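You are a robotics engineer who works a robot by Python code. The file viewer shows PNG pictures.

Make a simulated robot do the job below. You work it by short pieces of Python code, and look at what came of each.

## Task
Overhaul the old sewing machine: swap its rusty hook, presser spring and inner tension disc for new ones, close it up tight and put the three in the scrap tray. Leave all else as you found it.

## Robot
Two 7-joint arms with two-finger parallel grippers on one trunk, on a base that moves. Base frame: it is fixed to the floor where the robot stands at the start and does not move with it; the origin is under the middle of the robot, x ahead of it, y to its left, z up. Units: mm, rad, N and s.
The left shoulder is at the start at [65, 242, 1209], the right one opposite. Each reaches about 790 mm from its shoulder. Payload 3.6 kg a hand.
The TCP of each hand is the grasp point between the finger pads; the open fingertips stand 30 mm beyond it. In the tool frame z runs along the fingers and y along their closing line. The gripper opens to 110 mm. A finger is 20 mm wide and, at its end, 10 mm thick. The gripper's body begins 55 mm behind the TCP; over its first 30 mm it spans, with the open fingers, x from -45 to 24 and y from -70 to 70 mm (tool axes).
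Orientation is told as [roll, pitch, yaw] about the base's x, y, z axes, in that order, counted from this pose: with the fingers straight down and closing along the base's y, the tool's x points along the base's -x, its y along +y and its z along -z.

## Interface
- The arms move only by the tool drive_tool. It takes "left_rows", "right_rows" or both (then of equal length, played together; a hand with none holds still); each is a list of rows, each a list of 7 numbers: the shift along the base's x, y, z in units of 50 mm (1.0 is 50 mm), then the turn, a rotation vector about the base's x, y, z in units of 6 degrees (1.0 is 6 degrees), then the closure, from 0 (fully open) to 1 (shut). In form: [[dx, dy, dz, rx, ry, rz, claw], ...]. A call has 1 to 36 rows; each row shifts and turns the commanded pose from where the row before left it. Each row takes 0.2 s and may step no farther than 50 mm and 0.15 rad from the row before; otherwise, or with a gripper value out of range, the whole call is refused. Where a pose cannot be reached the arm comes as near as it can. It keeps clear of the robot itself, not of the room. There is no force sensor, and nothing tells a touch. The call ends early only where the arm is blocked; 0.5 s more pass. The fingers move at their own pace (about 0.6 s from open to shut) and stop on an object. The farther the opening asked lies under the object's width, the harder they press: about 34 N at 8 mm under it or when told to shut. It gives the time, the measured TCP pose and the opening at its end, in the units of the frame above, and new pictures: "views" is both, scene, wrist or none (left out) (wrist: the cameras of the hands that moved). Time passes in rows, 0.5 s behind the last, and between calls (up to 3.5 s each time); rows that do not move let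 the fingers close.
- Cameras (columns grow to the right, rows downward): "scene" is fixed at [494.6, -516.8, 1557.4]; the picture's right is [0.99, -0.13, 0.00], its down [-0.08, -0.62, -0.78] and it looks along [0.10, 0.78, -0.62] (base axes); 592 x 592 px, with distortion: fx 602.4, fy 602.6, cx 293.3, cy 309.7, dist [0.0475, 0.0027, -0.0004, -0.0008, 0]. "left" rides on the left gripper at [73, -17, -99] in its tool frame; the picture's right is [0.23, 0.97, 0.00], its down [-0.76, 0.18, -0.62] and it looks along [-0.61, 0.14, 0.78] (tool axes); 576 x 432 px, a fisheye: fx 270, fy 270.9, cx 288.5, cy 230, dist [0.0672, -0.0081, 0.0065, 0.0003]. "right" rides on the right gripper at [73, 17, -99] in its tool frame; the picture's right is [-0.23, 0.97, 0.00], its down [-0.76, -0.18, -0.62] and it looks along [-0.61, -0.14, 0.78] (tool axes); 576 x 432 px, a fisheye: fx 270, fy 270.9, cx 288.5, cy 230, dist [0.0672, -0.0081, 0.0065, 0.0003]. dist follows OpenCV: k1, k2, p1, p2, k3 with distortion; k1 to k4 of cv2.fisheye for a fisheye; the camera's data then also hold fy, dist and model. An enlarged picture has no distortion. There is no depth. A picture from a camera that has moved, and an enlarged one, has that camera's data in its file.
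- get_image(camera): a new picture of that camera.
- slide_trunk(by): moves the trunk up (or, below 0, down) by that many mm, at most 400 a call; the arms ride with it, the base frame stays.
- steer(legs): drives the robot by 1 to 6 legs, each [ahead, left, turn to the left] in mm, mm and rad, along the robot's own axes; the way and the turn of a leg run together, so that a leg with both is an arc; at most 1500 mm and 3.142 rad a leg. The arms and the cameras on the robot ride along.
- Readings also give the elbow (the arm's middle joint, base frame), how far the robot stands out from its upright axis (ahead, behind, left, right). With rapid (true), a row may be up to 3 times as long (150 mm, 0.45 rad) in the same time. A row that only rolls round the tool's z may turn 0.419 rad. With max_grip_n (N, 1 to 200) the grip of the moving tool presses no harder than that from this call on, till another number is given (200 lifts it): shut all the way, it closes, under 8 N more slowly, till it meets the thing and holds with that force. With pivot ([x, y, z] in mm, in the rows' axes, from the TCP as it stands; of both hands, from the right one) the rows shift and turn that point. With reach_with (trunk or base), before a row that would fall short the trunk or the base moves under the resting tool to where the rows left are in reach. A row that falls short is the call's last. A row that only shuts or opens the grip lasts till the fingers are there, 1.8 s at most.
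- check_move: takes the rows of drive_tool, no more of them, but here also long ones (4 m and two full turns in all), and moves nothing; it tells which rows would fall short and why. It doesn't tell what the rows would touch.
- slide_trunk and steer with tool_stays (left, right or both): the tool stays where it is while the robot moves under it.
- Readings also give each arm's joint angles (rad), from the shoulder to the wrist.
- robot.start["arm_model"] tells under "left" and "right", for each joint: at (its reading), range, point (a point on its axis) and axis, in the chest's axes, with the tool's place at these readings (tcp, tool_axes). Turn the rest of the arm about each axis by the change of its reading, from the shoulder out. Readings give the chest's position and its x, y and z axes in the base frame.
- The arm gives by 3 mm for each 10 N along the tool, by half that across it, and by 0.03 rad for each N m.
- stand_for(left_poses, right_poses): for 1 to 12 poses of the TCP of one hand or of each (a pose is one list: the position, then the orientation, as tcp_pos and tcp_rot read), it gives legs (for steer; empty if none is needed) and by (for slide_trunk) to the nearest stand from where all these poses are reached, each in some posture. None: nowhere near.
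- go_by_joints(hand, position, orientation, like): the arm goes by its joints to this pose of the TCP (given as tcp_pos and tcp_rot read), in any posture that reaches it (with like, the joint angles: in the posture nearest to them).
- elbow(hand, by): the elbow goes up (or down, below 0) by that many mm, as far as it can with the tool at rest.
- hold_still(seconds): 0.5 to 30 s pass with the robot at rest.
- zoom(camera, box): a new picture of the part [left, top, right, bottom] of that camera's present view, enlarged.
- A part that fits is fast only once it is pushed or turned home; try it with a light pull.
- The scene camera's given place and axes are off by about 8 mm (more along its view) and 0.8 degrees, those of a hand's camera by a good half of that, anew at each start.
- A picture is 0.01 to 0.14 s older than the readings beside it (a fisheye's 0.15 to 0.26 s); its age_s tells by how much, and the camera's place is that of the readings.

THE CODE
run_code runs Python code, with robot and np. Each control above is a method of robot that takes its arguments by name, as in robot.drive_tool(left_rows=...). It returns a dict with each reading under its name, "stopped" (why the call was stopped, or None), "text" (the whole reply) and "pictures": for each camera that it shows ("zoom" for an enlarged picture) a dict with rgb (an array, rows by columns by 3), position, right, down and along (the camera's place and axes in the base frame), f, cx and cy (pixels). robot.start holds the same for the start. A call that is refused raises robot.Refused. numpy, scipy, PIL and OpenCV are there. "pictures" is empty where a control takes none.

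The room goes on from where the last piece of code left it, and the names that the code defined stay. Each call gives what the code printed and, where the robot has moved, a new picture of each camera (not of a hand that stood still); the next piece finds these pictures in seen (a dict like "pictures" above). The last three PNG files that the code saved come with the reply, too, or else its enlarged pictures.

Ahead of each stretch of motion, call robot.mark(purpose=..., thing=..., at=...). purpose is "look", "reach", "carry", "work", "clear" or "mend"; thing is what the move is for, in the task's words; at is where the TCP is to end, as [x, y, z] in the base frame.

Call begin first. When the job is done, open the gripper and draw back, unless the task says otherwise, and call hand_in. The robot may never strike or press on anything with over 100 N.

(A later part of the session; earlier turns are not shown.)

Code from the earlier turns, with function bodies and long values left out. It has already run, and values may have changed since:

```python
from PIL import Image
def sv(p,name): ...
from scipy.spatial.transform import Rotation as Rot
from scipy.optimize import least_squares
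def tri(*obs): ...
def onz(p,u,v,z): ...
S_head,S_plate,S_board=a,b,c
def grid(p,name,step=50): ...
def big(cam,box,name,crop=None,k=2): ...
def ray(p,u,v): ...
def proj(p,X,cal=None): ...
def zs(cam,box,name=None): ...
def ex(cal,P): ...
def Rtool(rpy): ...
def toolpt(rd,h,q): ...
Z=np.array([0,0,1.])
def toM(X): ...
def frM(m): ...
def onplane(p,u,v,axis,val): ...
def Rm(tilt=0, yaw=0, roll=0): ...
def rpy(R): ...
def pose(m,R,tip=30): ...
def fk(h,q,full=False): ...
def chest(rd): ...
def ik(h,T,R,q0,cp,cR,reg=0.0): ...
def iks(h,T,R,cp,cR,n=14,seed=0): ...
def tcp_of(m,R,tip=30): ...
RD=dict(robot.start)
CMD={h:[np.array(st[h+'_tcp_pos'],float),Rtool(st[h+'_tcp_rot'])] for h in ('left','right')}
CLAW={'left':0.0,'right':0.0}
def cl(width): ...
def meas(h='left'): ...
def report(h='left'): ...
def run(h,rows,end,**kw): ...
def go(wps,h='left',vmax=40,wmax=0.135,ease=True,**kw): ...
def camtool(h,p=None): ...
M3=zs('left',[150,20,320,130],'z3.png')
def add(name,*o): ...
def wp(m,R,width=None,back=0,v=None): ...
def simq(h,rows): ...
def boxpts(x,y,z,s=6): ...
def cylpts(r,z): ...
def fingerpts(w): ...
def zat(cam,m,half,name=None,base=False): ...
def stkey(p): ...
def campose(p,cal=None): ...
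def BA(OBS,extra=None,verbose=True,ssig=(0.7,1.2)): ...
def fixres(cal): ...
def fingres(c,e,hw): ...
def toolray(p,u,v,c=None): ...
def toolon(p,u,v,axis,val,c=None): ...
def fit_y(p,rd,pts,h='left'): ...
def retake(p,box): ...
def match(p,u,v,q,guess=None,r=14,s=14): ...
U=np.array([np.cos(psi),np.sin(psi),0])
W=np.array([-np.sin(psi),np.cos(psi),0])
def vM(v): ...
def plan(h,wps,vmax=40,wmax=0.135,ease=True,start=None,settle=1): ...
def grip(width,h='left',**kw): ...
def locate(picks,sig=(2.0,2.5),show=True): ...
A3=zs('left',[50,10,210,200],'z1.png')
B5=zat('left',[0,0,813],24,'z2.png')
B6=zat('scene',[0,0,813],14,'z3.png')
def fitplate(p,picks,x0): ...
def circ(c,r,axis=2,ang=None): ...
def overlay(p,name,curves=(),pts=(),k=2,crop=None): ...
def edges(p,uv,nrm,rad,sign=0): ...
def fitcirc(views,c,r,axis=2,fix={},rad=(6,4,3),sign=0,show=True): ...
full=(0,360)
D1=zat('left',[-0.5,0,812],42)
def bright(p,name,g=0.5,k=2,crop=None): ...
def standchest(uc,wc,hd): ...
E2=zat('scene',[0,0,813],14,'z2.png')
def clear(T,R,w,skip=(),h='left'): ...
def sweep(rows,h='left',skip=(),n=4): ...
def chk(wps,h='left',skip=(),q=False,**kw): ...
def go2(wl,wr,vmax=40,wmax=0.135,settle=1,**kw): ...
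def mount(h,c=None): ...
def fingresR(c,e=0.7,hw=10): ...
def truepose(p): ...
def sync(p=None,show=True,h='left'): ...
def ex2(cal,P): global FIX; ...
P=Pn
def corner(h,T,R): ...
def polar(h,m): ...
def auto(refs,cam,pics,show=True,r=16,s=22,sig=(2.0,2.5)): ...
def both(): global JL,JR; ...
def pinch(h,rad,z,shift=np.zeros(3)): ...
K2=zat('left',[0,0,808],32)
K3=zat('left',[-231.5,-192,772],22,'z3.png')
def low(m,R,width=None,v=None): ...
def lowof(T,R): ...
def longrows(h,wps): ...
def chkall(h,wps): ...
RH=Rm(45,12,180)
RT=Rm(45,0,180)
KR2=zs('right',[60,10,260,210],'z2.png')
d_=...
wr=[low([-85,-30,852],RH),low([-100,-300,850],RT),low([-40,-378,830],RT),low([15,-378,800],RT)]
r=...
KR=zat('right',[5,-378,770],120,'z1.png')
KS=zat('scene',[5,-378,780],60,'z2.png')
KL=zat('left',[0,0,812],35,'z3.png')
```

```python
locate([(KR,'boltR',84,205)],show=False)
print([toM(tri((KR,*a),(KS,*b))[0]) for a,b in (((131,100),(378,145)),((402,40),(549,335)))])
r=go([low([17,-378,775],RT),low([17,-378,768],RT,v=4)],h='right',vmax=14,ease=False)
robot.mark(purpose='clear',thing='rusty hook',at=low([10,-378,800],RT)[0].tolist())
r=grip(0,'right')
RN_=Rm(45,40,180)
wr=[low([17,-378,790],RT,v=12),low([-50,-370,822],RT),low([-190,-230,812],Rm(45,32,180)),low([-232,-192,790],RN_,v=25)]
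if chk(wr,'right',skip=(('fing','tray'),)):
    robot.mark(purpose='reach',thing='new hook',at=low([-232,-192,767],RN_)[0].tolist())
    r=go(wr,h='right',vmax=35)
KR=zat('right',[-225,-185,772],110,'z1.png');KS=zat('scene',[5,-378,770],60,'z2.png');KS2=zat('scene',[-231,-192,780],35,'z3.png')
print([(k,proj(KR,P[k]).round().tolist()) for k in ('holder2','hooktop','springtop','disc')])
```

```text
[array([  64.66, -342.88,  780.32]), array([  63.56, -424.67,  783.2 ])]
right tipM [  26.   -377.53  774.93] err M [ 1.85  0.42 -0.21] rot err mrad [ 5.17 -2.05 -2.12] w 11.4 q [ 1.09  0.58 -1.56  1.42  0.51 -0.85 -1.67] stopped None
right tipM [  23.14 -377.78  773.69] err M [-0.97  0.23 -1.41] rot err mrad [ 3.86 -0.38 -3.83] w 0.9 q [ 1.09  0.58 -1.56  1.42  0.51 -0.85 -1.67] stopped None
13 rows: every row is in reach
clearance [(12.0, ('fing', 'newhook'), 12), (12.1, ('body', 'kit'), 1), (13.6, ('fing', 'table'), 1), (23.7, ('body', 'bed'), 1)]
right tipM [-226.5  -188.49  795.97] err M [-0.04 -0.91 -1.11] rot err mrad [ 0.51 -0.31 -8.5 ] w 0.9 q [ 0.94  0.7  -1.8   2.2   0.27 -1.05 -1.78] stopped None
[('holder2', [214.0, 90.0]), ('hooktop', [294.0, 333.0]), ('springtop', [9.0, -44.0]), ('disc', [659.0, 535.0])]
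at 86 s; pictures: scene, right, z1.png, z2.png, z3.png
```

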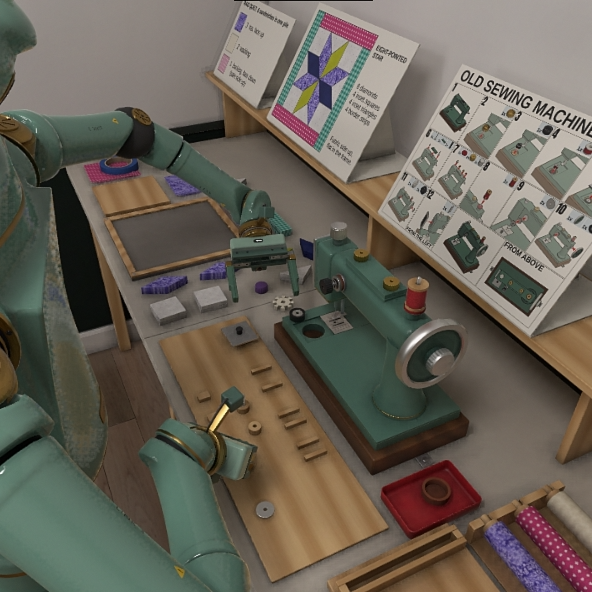

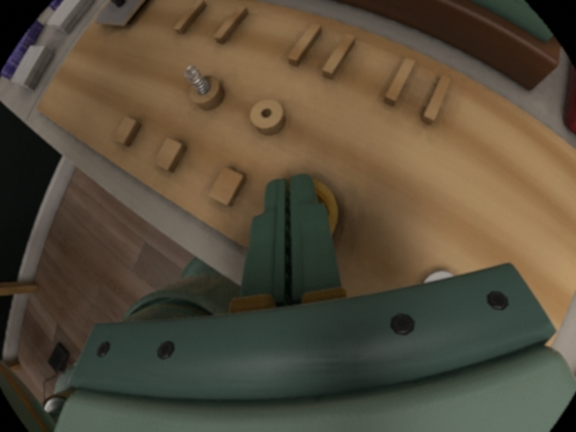

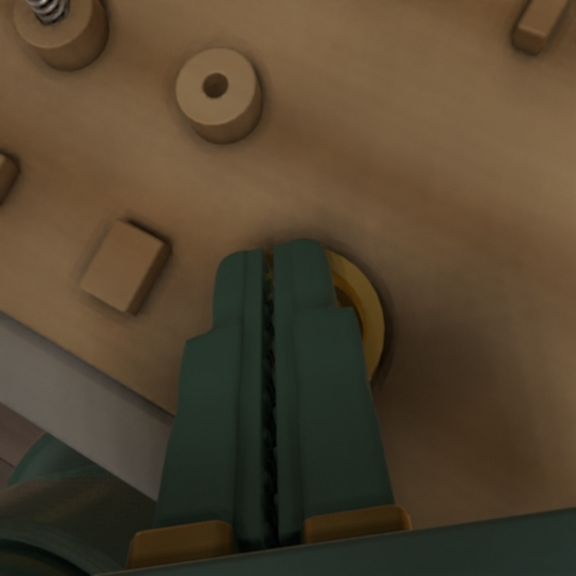

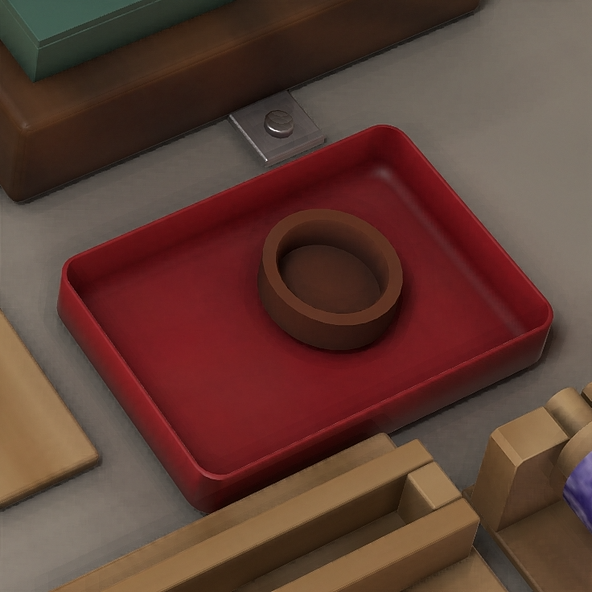

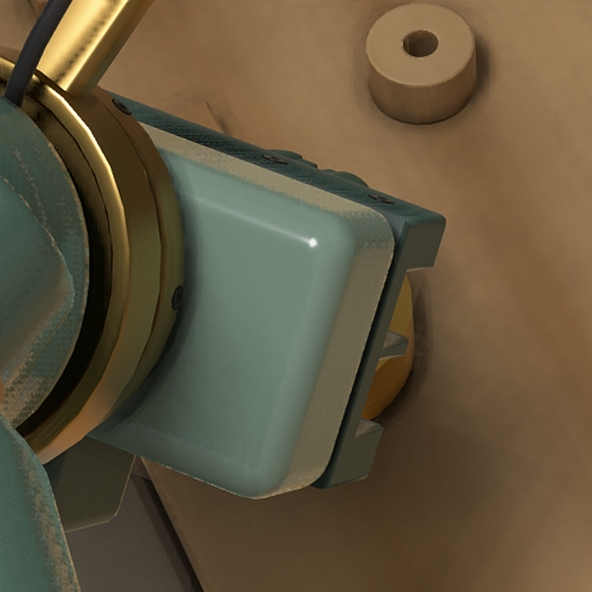

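```python
KR2=zs('right',[150,20,470,140],'z2.png')
print([(k,proj(KR2,P[k]).round().tolist()) for k in ('holder2','springtop')])
d_=locate([(KR,'holder2',215,85)],sig=(1.5,1.5))
HK=toM(P['hooktop']);print(HK,lowof(*d_))
x=fitcirc([(S_board,full),(K3,full),(M3,full)],HK,21.6)
overlay(KR,'z1.png',[circ(x[:3],x[3]),circ(x[:3],17.3)])
KL=zat('left',[-231,-192,785],25,'z3.png')
```

```text
[('holder2', [208.0, 384.0]), ('springtop', [91.0, 308.0])]
station [-0.33  1.03  0.42 -0.19 -0.05 -0.04] res [-0.   0.1]
right cam-based tip [-226.31 -187.28  796.22] minus cmd [ 0.22  0.3  -0.81] rot [-0.77  1.73 -6.66]
[-231.45 -192.06  776.37] [-231.77 -191.8   789.16]
centre [-231.3  -192.05  777.15] dia 42.85 rms 0.24
at 86 s; pictures: z2.png, z1.png, z3.png
```

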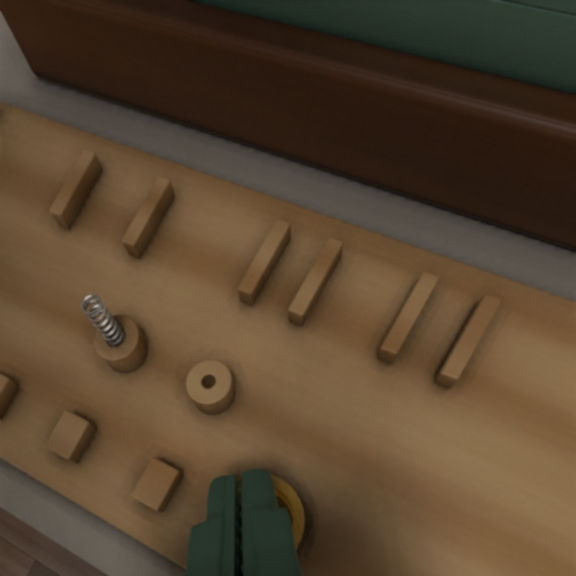

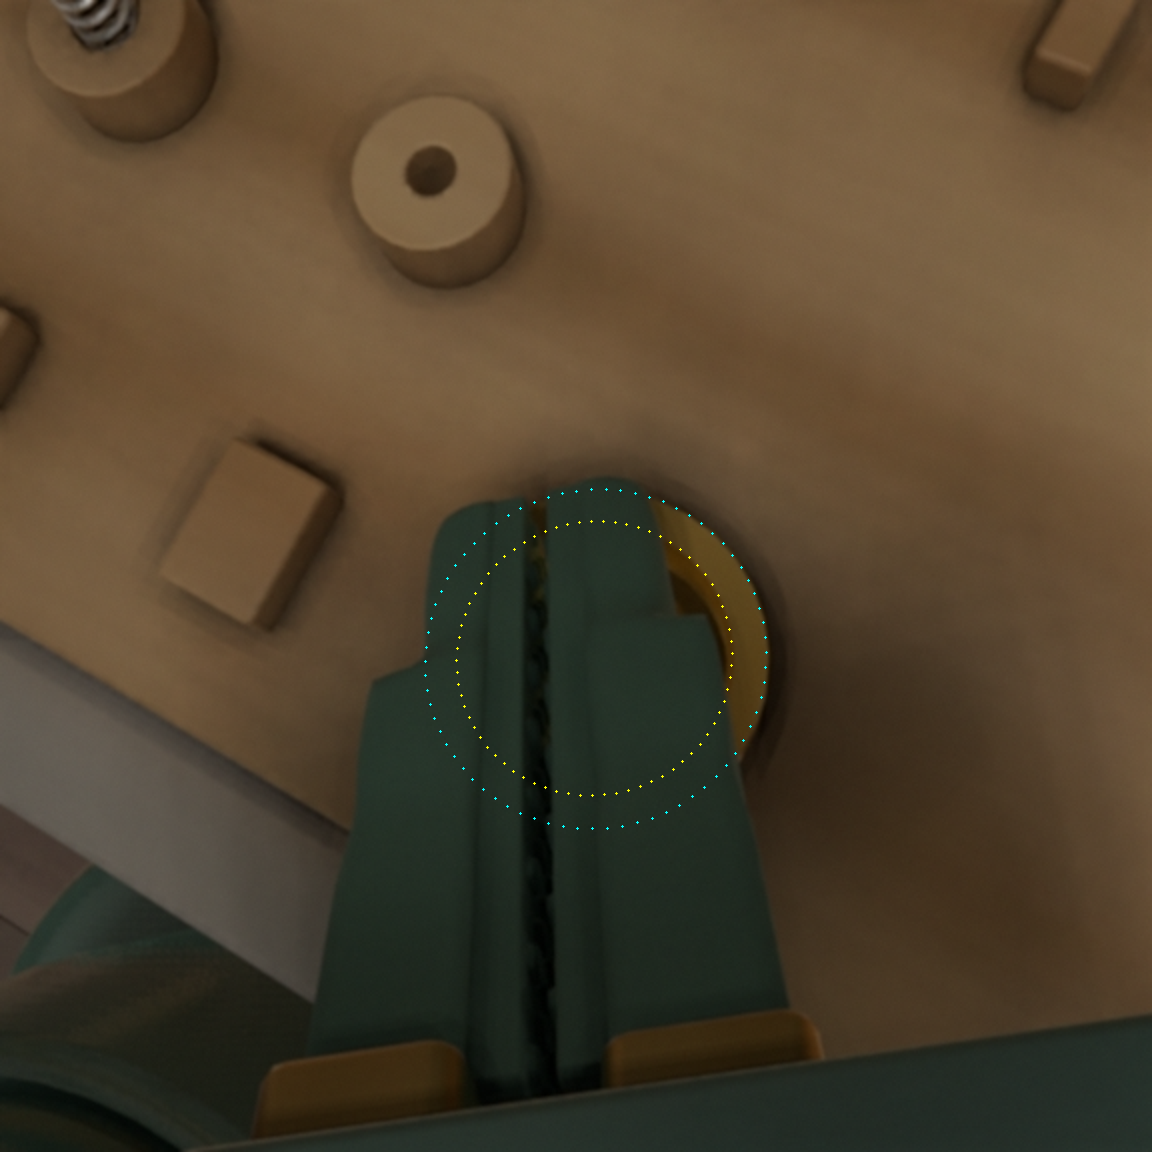

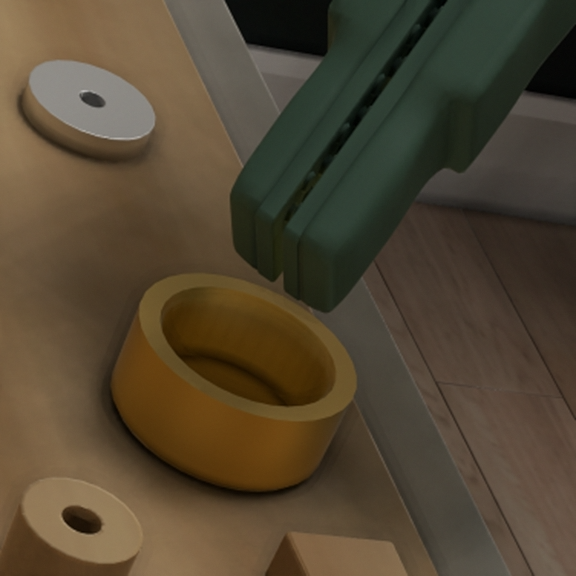

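```python
r=go([low([-231.5,-192.3,778],RN_),low([-231.5,-192.3,768.2],RN_,v=4)],h='right',vmax=7,settle=0)
r=grip(17,'right')
robot.mark(purpose='carry',thing='new hook',at=low([-0.5,0.15,802],RH)[0].tolist())
wr=[low([-231.5,-192.3,790],RN_,v=10),low([-205,-170,835],Rm(45,34,180)),low([-80,-30,850],RH),low([-15,-2,838],RH,v=20),low([-0.5,0.15,829],RH,v=8)]
if 9<RD['right_width']<13 and chk(wr,'right',skip=('newhook',)):
    r=go(wr,h='right',vmax=35)
    r=robot.hold_still(seconds=0.5);RD.update(r);report('right')
KR=zat('right',[5,10,820],85,'z1.png');KL=zat('left',[-3,5,820],50,'z2.png');KS=zat('scene',[0,0,825],25,'z3.png')
print([(k,proj(KR,P[k]).round().tolist()) for k in ('nFL','nFR','rFL','rFR','nhole','bedFL')])
print([(k,proj(KL,P[k]).round().tolist()) for k in ('nFL','nFR','rFL','rFR','nhole','bedFL')])
```

```text
right tipM [-224.7  -188.02  775.57] err M [ 1.3  -0.18  0.29] rot err mrad [ 1.25  0.9  -7.09] w 0.9 q [ 0.91  0.69 -1.8   2.12  0.21 -0.99 -1.78] stopped None
right tipM [-224.34 -188.07  775.67] err M [ 1.61 -0.18  0.39] rot err mrad [ 0.51 -0.31 -8.5 ] w 11.7 q [ 0.91  0.69 -1.8   2.12  0.21 -0.99 -1.78] stopped None
17 rows: every row is in reach
clearance [(8.9, ('fing', 'case'), 16), (10.8, ('fing', 'bed'), 16), (12.6, ('fing', 'table'), 1), (15.6, ('cam', 'tension'), 14)]
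right tipM [  7.71   2.27 835.37] err M [ 1.28  0.66 -0.71] rot err mrad [ 0.92 -0.15 -1.11] w 12.0 q [ 1.09 -0.3  -1.51  1.    0.57 -1.23 -1.63] stopped None
right tipM [  7.69   1.87 835.39] err M [ 1.24  0.25 -0.71] rot err mrad [ 1.43 -1.01 -1.1 ] w 12.0 q [ 1.09 -0.29 -1.51  1.    0.57 -1.23 -1.63] stopped None
[('nFL', [190.0, 170.0]), ('nFR', [521.0, 164.0]), ('rFL', [168.0, 480.0]), ('rFR', [521.0, 499.0]), ('nhole', [353.0, 76.0]), ('bedFL', [22.0, 525.0])]
[('nFL', [88.0, 449.0]), ('nFR', [108.0, 161.0]), ('rFL', [496.0, 458.0]), ('rFR', [470.0, 181.0]), ('nhole', [-26.0, 290.0]), ('bedFL', [576.0, 604.0])]
at 97 s; pictures: scene, right, z1.png, z2.png, z3.png
```

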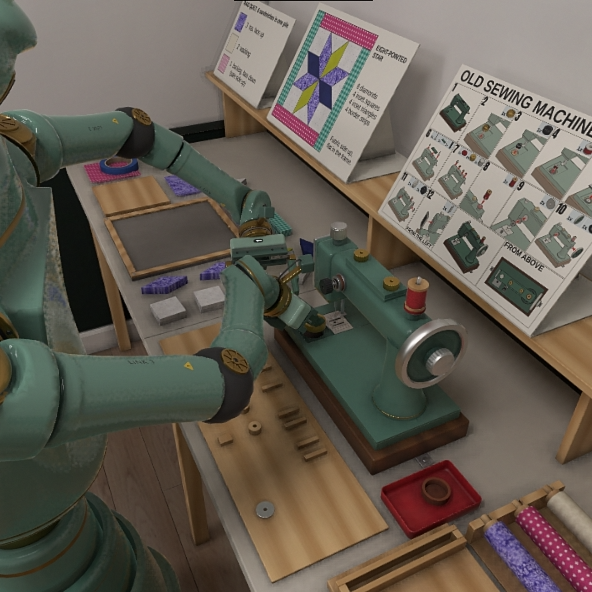

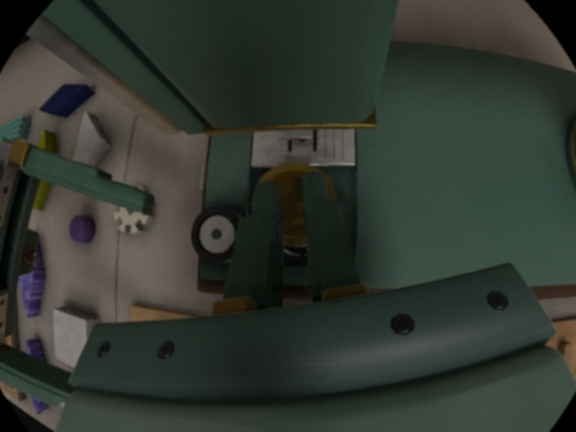

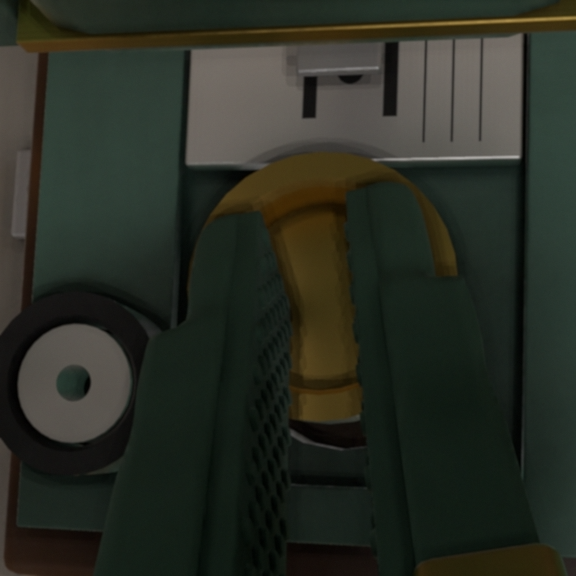

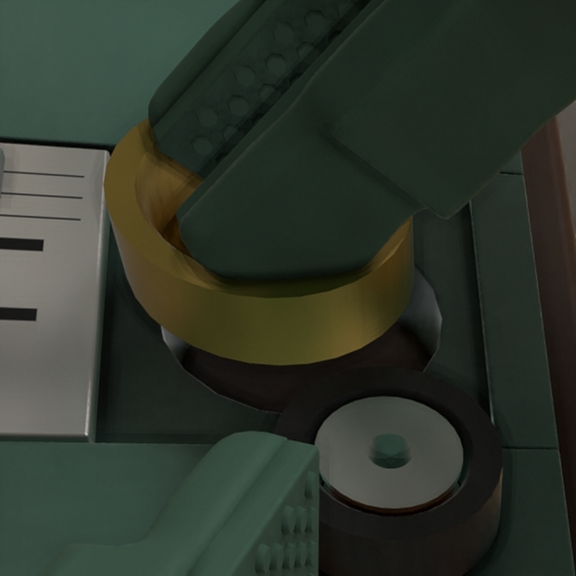

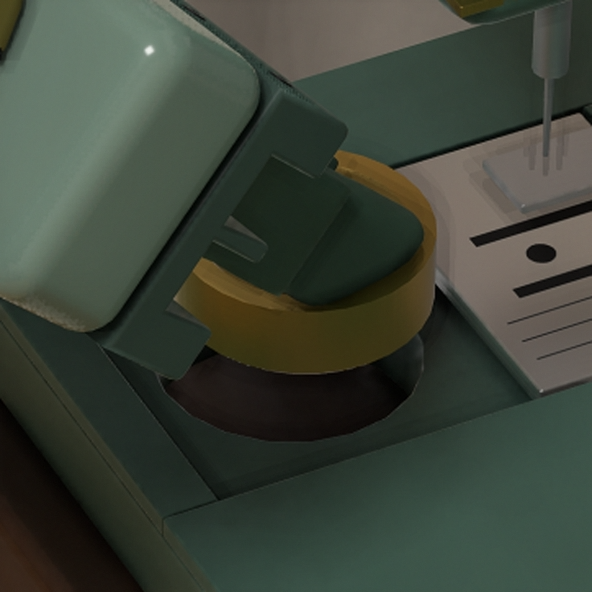

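```python
def ringpts(x,r,dz,a,axis=2):
    Rr=Rot.from_rotvec(np.insert(x[3:5],axis,0)).as_matrix();c=np.zeros(3);c[axis]=dz
    return x[:3]+circ(c,r,axis,a)@Rr.T
def fitcyl(items,x0,axis=2,rad=(12,6,3),tsig=0.05,free=None,show=True,name=None):
    """items: (picture, radius, offset along the axis, arcs[, sign]); radius or offset may be an index string '5' into x"""
    x=np.array(x0,float);x00=x.copy();val=lambda x,v:x[int(v)] if isinstance(v,str) else v
    free=list(range(len(x))) if free is None else free
    for rd in rad:
        data=[]
        for it in items:
            p,r,dz,arcs=it[:4];sg=it[4] if len(it)>4 else 0
            arcs=arcs if isinstance(arcs,list) else [arcs];a=np.concatenate([np.radians(np.arange(a0,a1,4.)) for a0,a1 in arcs])
            uv=proj(p,frM(ringpts(x,val(x,r),val(x,dz),a,axis)));t=proj(p,frM(ringpts(x,val(x,r),val(x,dz),a+0.01,axis)))-uv
            n=np.stack([t[:,1],-t[:,0]],1);n/=np.linalg.norm(n,axis=1)[:,None]
            n*=np.sign(((uv-proj(p,frM(ringpts(x,0,val(x,dz),a[:1],axis))))*n).sum(1))[:,None]
            e,m=edges(p,uv,n,rd,sg);data.append((p,r,dz,a,e,n,np.clip(m/np.median(m),0,1)))
        def res(y):
            z=x.copy();z[free]=y
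            return np.concatenate([w*((proj(p,frM(ringpts(z,val(z,r),val(z,dz),a,axis)))-e)*n).sum(1) for p,r,dz,a,e,n,w in data]+[(z[3:5]-x00[3:5])/tsig])
        s=least_squares(res,x[free],loss='cauchy',f_scale=1.0);x[free]=s.x
    if show: print('centre',x[:3],'tilt deg',np.degrees(x[3:5]),'more',x[5:],'median px',round(float(np.median(np.abs(s.fun))),2))
    if name:
        ps=[]
        for it in items:
            if not any(it[0] is q for q in ps): ps.append(it[0])
        for i,p in enumerate(ps[:3]):
            overlay(p,f'z{i+1}.png',[ringpts(x,val(x,it[1]),val(x,it[2]),np.concatenate([np.radians(np.arange(a0,a1,5.)) for a0,a1 in (it[3] if isinstance(it[3],list) else [it[3]])]),axis) for it in items if it[0] is p],k=name)
    return x
c_=locate([(KL,'nFL',88,438),(KL,'nFR',109,151),(KL,'rFL',492,447)],sig=(1.5,1.5))
d_=locate([(KR,'nFL',186,165),(KR,'nFR',521,158),(KR,'nhole',350,70),(KR,'bedFL',17,526)])
lw=lowof(*d_);print(lw)
x=fitcyl([(KL,21.5,0,(0,165)),(KL,21.5,'5',(20,160)),(KS,21.5,0,(190,380)),(KS,21.5,'5',(195,320)),(KR,21.5,0,[(-70,90),(178,198)])],[lw[0],lw[1],lw[2]+9.5,0,0,-15],name=1)
xw=fitcirc([(KL,(20,75)),(KS,(170,330))],[-0.5,0.15,814.2],22.2,fix={2:814.2})
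```

```text
station [ 0.61  1.89 -0.96 -0.28 -0.25 -0.55] res [ 0.1 -0.6 -1.1  0.5  1.2  0.3]
left cam-based tip [-58.85  90.87 854.9 ] minus cmd [-0.73 -0.18  0.73] rot [-1.2  -1.26 -0.4 ]
station [ 0.42  0.41  2.04 -0.09  0.01  1.6 ] res [-0.2  0.  -0.   0.4  0.5  0.1 -0.2 -0.5]
right cam-based tip [  9.03   2.75 834.11] minus cmd [ 2.55  1.19 -2.  ] rot [ 0.76 -1.86 -3.93]
[  2.12   1.31 827.02]
centre [  2.79   1.5  838.59] tilt deg [-0.42 -0.31] more [-16.78] median px 0.37
centre [ -0.41   0.08 814.2 ] dia 44.2 rms 0.35
at 97 s; pictures: z1.png, z2.png, z3.png
```

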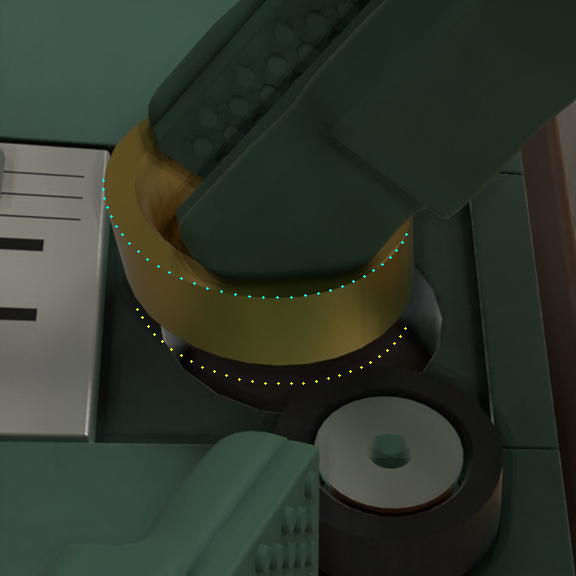

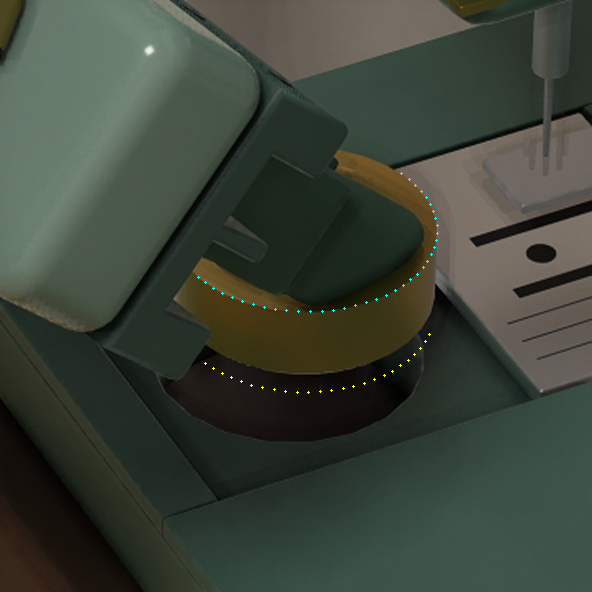

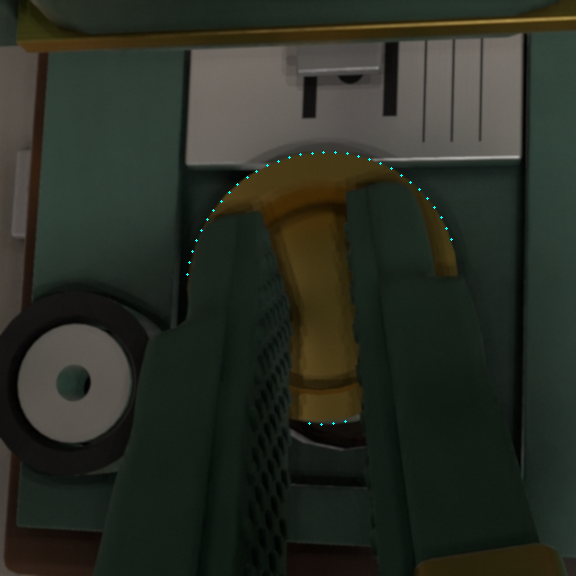

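```python
def dM(d): return d[0]*U+d[1]*W+d[2]*Z
def rel(d,h='left',width=None,v=None,base=None):
    T,R=base or CMD[h];t=(T+dM(d),R,None if width is None else cl(width));return t+(v,) if v else t
r=go([rel([-3.25,-1.4,-4],'right'),rel([-3.25,-1.4,-7.6],'right')],h='right',vmax=4)
def seehook(z0):
    global KL,KS,KR
    KL=zat('left',[-3,5,818],50);KS=zat('scene',[0,0,820],25)
    auto(REFK,'left',[KL],show=False,sig=(1.5,1.5))
    return fitcyl([(KL,21.5,0,(0,165)),(KS,21.5,0,(190,380))],[-0.45,0.1,z0,0,0],name=1)
REFK=[(KL,'nFL',88,438),(KL,'nFR',109,151),(KL,'rFL',492,447)]
x=seehook(831)
```

```text
right tipM [  4.54   1.52 828.59] err M [1.33 1.36 0.09] rot err mrad [ 0.22 -1.74 -2.52] w 12.0 q [ 1.07 -0.29 -1.52  1.01  0.56 -1.23 -1.62] stopped None
centre [ -0.62  -0.33 830.85] tilt deg [0.1  0.36] more [] median px 0.52
at 98 s; pictures: scene, right, z1.png, z2.png
```

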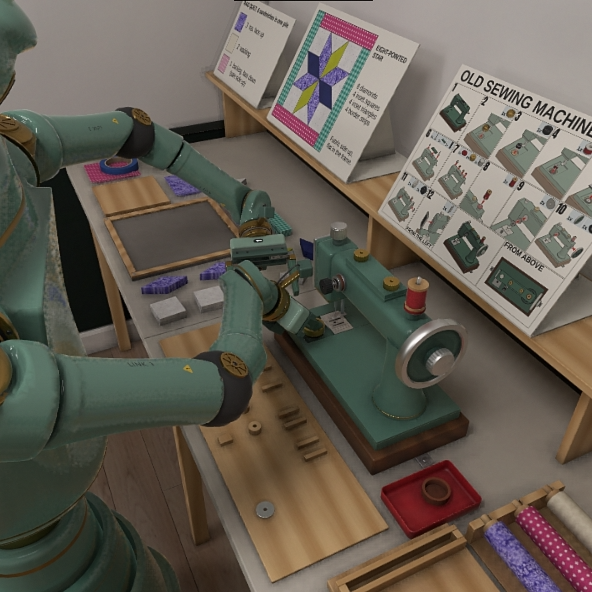

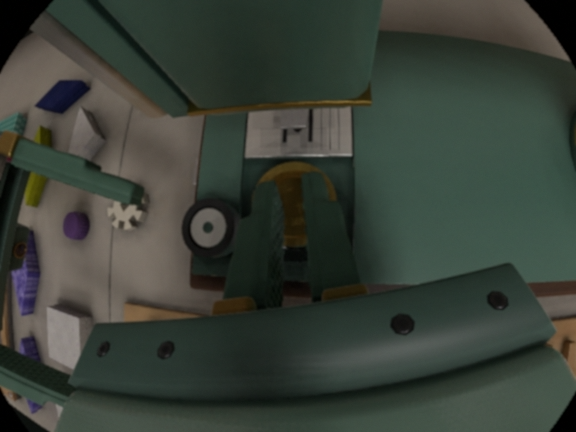

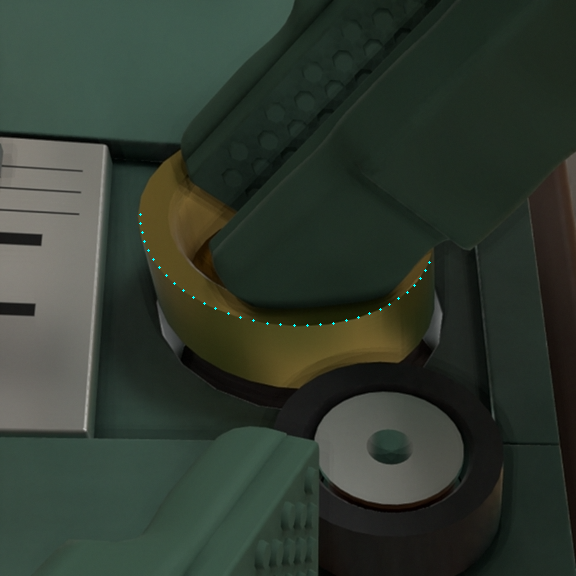

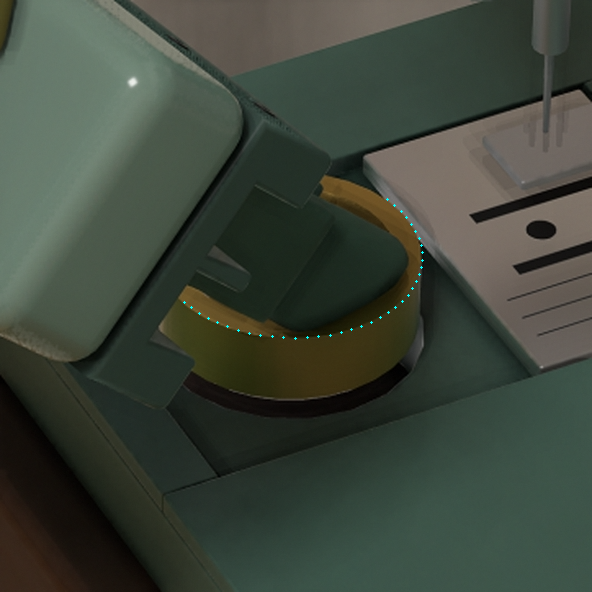

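```python
robot.mark(purpose='work',thing='new hook',at=(CMD['right'][0]+[0,0,-22]).tolist())
r=go([rel([0.15,0.4,-5],'right',v=2.5),rel([0.15,0.4,-17],'right',v=4),rel([0.15,0.4,-23],'right',v=2.5)],h='right',ease=False)
KL=zat('left',[-3,5,812],45);KS=zat('scene',[0,0,812],22)
auto(REFK,'left',[KL],show=False,sig=(1.5,1.5))
overlay(KL,'z1.png',[circ([-0.45,0.1,811.2],21.5),circ([-0.45,0.1,814.2],22.2)],k=1);overlay(KS,'z2.png',[circ([-0.45,0.1,811.2],21.5),circ([-0.45,0.1,814.2],22.2)],k=1)
```

```text
right tipM [  4.72   1.79 808.72] err M [1.24 1.15 3.09] rot err mrad [ 4.51 -6.16 -1.1 ] w 12.0 q [ 1.05 -0.31 -1.55  0.94  0.51 -1.15 -1.62] stopped None
at 100 s; pictures: scene, right, z1.png, z2.png
```

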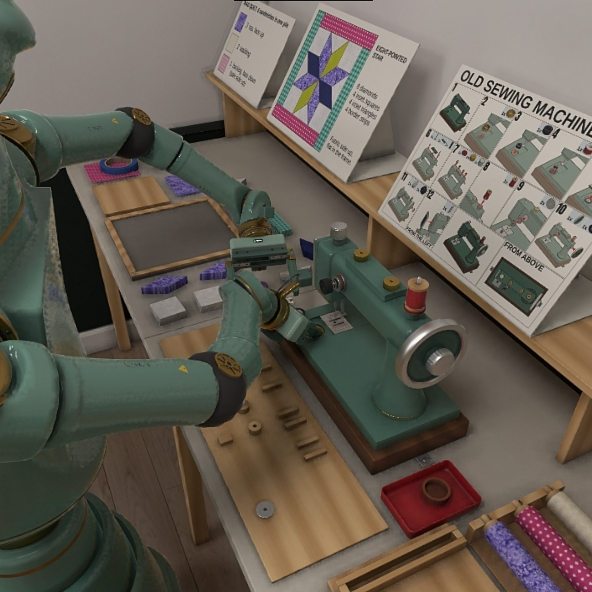

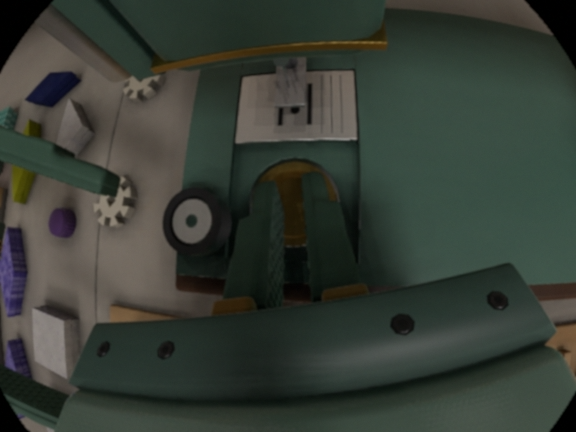

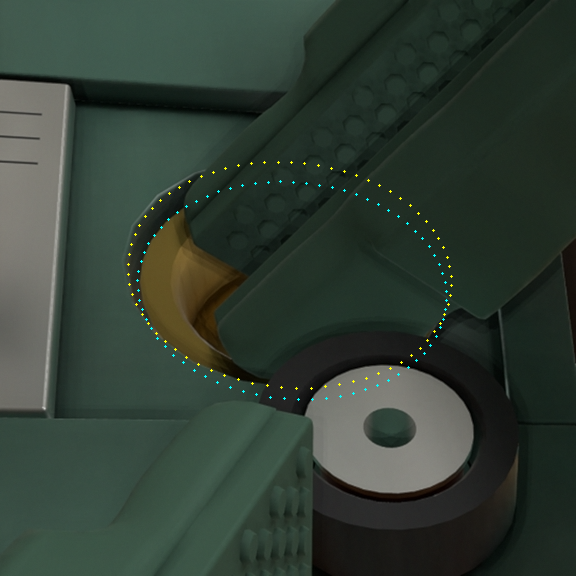

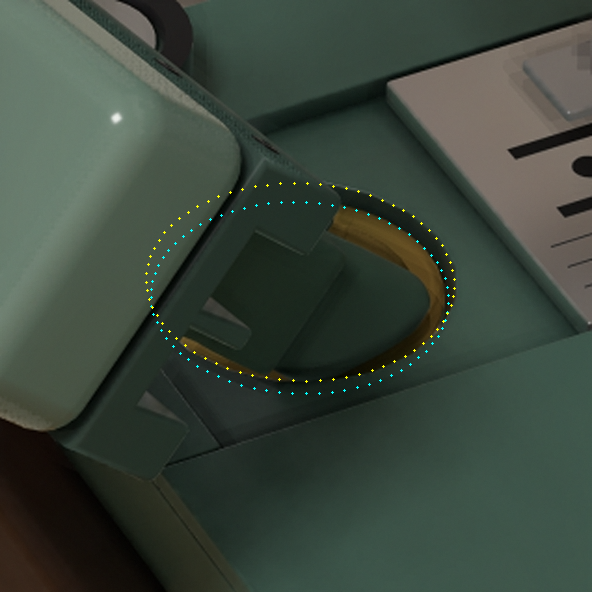

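```python
print(B6['cx'],B6['cy'],E2['cx'],E2['cy'],B6['f'],E2['f'])
for p in (B6,E2):
    fitcirc([(p,(-30,160))],[-0.5,0.15,811.2],21.6,fix={2:811.2,3:21.6})
    fitcirc([(p,(-30,330))],[-0.5,0.15,814.2],22.2,fix={2:814.2,3:22.2})
a=B6['rgb'].astype(int);b=E2['rgb'].astype(int)
Image.fromarray(np.clip(128+4*(a-b),0,255).astype(np.uint8)).save('z1.png')
```

```text
-25.2 -34.2 -25.2 -34.2 9340.8 9340.8
centre [ -0.3    0.16 811.2 ] dia 43.2 rms 0.35
centre [ -0.45   0.03 814.2 ] dia 44.4 rms 0.48
centre [ -0.25   0.08 811.2 ] dia 43.2 rms 0.25
centre [ -0.45   0.05 814.2 ] dia 44.4 rms 0.49
at 100 s; pictures: z1.png
```

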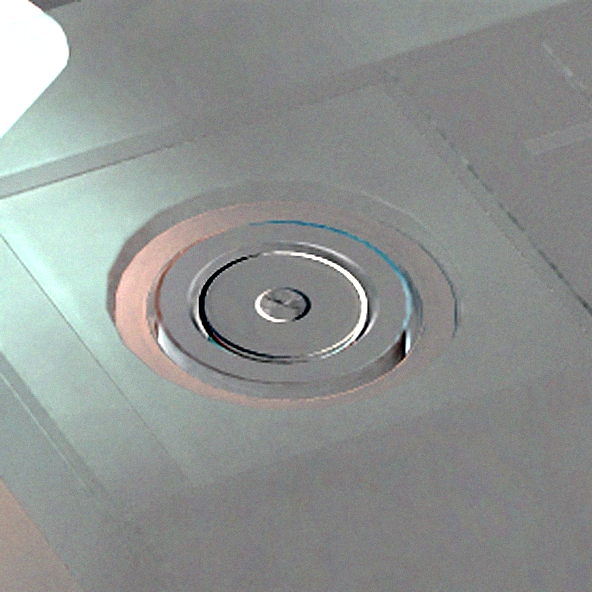

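```python
for p,a1,a2 in ((K2,(-190,40),(-190,60)),(D1,[(-40,40),(150,215)],[(-40,40),(150,215)]),(B5,(-90,60),(-90,180))):
    fitcirc([(p,a1)],[-0.5,0.15,811.2],21.6,fix={2:811.2,3:21.55},rad=(8,5,3))
    fitcirc([(p,a2)],[-0.5,0.15,814.2],22.2,fix={2:814.2,3:22.2},rad=(8,5,3));print()
```

```text
centre [ -0.2    0.06 811.2 ] dia 43.1 rms 0.34
centre [ -0.27   0.21 814.2 ] dia 44.4 rms 1.12

centre [ -0.43  -0.77 811.2 ] dia 43.1 rms 0.65
centre [ -0.15  -0.68 814.2 ] dia 44.4 rms 0.62

centre [ -0.28  -0.09 811.2 ] dia 43.1 rms 0.24
centre [ -0.41   0.09 814.2 ] dia 44.4 rms 0.54
at 100 s; pictures: none, as the robot has not moved
```

```python
KS0=KS
r=go([rel([0,0,4.8],'right',v=2.5)],h='right',ease=False)
KS=zat('scene',[0,0,812],22,'z1.png')
for p in (KS0,KS): fitcirc([(p,(-20,60))],[-0.45,0.1,811.5],21.5,fix={0:-0.45,1:0.1,3:21.5},rad=(10,5,3))
```

```text
right tipM [  4.99   1.43 808.63] err M [ 1.68  0.89 -1.61] rot err mrad [-0.72  1.2  -3.81] w 12.1 q [ 1.05 -0.31 -1.55  0.94  0.52 -1.16 -1.62] stopped None
centre [ -0.45   0.1  811.31] dia 43.0 rms 0.74
centre [ -0.45   0.1  811.22] dia 43.0 rms 0.24
at 101 s; pictures: scene, z1.png
```

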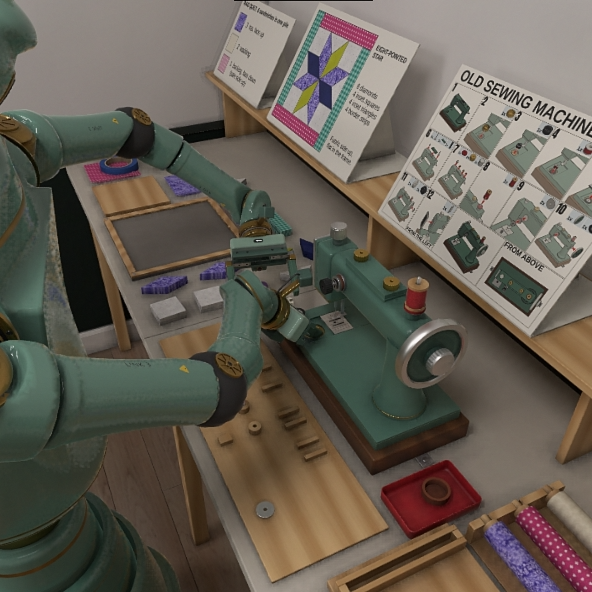

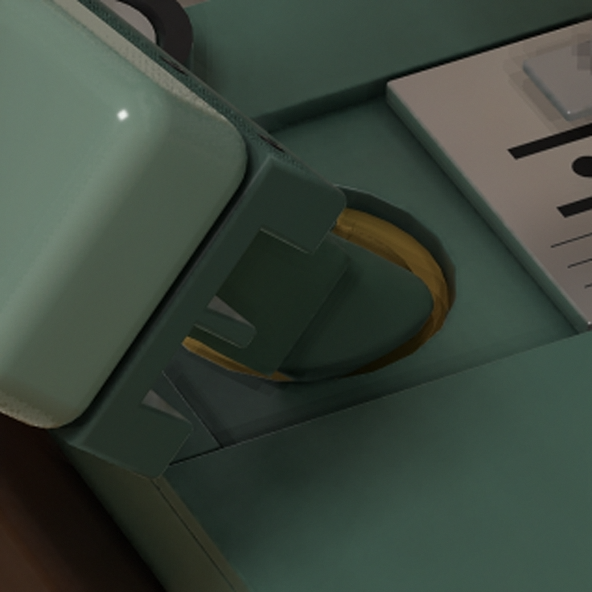

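```python
robot.mark(purpose='clear',thing='new hook',at=low([-130,-250,890],Rm(50,25,180))[0].tolist())
r=run('right',[[0,0,-1.6/50,0,0,0,1.0],[0,0,0,0,0,0,1.0],[0,0,0,0,0,0,1.0]],(CMD['right'][0]-[0,0,1.6],CMD['right'][1],1.0))
RC=Rm(42,-8,180)
wr=[rel([0,0,26],'right',v=9),low([-85,-35,855],RH),low([-130,-250,890],Rm(50,25,180))]
wl=[low([-75,105,875],Rm(55,-62,180),46),low([-45,65,866],Rm(46,-25,180),46),low([-13,44.5,843],RC,46)]
ok=chk(wr,'right',skip=(('fing','bed'),('fing','base')),vmax=35)&chk(wl,'left',q=True,vmax=35,wmax=0.12)
```

```text
right tipM [  3.09   1.76 808.13] err M [-0.21  1.23 -0.51] rot err mrad [-0.72  1.2  -3.81] w 0.1 q [ 1.05 -0.31 -1.55  0.94  0.52 -1.16 -1.62] stopped None
14 rows: every row is in reach
clearance [(11.9, ('cam', 'tension'), 1), (12.0, ('fing', 'case'), 1), (28.5, ('cam', 'head'), 1), (31.7, ('fing', 'foot'), 1)]
17 rows: left hand would fall short: row 15, 16 (row 15: the arm would meet the other arm; short by 3.0 mm and 0.017 rad; the last pose is in reach with the trunk moved by -50.0 mm; with reach_with the robot looks for a place from which the rows are in reach)
clearance [(12.5, ('fing', 'case'), 16), (24.8, ('fing', 'bed'), 16), (33.9, ('cam', 'head'), 16), (34.7, ('fing', 'head'), 16)]
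    [ 1.39  0.99 -2.02  1.17 -0.53  1.41 -2.6 ] 0.0
    [ 1.45  1.24 -2.03  1.6  -0.38  0.82 -2.23] 0.0
    [ 1.6   1.41 -2.16  1.95 -0.39  0.26 -1.79] 0.0
    [ 1.84  1.27 -2.45  2.12 -0.05 -0.34 -1.51] 0.0
    [ 1.76  1.06 -2.35  2.19  0.33 -0.92 -1.2 ] 0.0
    [ 1.68  0.83 -2.25  2.04  0.64 -1.19 -0.94] 0.0
at 101 s; pictures: scene, right
```

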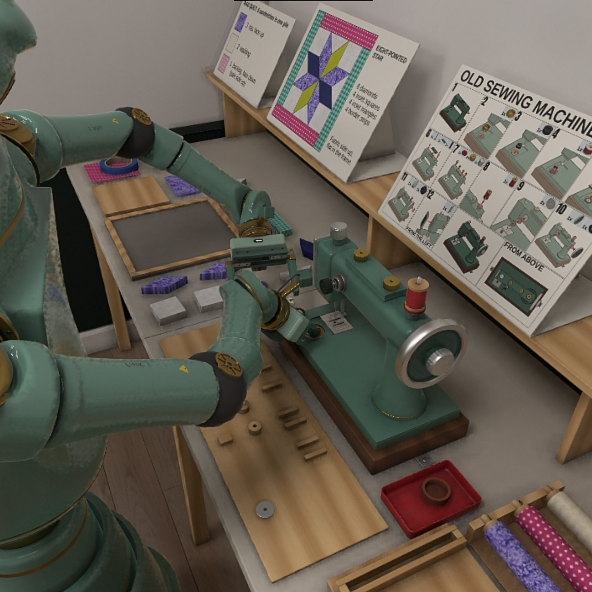

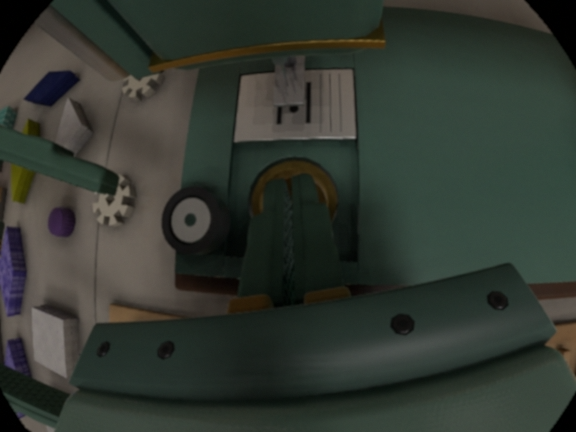

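```python
def rows2(wl,wr,vmax=40,wmax=0.135,settle=1,dl=0,dr=0):
    rl,el=plan('left',wl,vmax,wmax,settle=settle);rr,er=plan('right',wr,vmax,wmax,settle=settle)
    rl=[[0.]*6+[CLAW['left']]]*dl+rl;rr=[[0.]*6+[CLAW['right']]]*dr+rr
    n=max(len(rl),len(rr));rl+=[[0.]*6+[el[2]]]*(n-len(rl));rr+=[[0.]*6+[er[2]]]*(n-len(rr))
    return rl,rr,el,er
def go2(wl,wr,check=True,**kw):
    rl,rr,el,er=rows2(wl,wr,**kw)
    if check:
        t=robot.check_move(left_rows=rl,right_rows=rr)['text']
        if 'short' in t: print('NOT RUN:',t);return None
    r=robot.drive_tool(left_rows=rl,right_rows=rr);RD.update(r)
    for h,e in (('left',el),('right',er)): CMD[h]=[e[0],e[1]];CLAW[h]=e[2];report(h)
    if r['stopped']: print(r['text'])
    return r
robot.mark(purpose='reach',thing='bobbin case with its bobbin',at=low([-13,44.5,827],RC)[0].tolist())
r=go2(wl,wr,vmax=35,wmax=0.12,settle=2)
C1=zat('left',[0,20,820],85,'z1.png');C2=zs('left',[70,10,250,210],'z2.png');KS=zat('scene',[-5,20,820],35,'z3.png')
REFT=[(A3,'gear1',290,487),(A3,'gear2',375,213),(A3,'boltL',510,463)]
print([(k,proj(C1,P[k]).round().tolist()) for k in ('nFL','nFR','rFL','rFR','nhole','bedFL')])
print([(k,proj(C2,P[k]).round().tolist()) for k in ('gear1','gear2','boltL')])
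```

```text
left tipM [ -8.06  40.89 850.36] err M [-2.42 -2.78  0.68] rot err mrad [8.57 2.68 0.28] w 45.9 q [ 1.62  0.86 -2.15  2.06  0.67 -1.24 -1.  ] stopped None
right tipM [-121.54 -247.93  897.33] err M [ 2.5  -0.64 -0.47] rot err mrad [ 7.15 -1.93 -6.1 ] w 0.1 q [ 1.07  0.79 -1.52  2.24  0.55 -1.18 -1.73] stopped None
[('nFL', [226.0, 173.0]), ('nFR', [484.0, 193.0]), ('rFL', [215.0, 435.0]), ('rFR', [485.0, 447.0]), ('nhole', [359.0, 108.0]), ('bedFL', [86.0, 476.0])]
[('gear1', [345.0, 517.0]), ('gear2', [377.0, 260.0]), ('boltL', [526.0, 468.0])]
at 105 s; pictures: scene, right, left, z1.png, z2.png, z3.png
```

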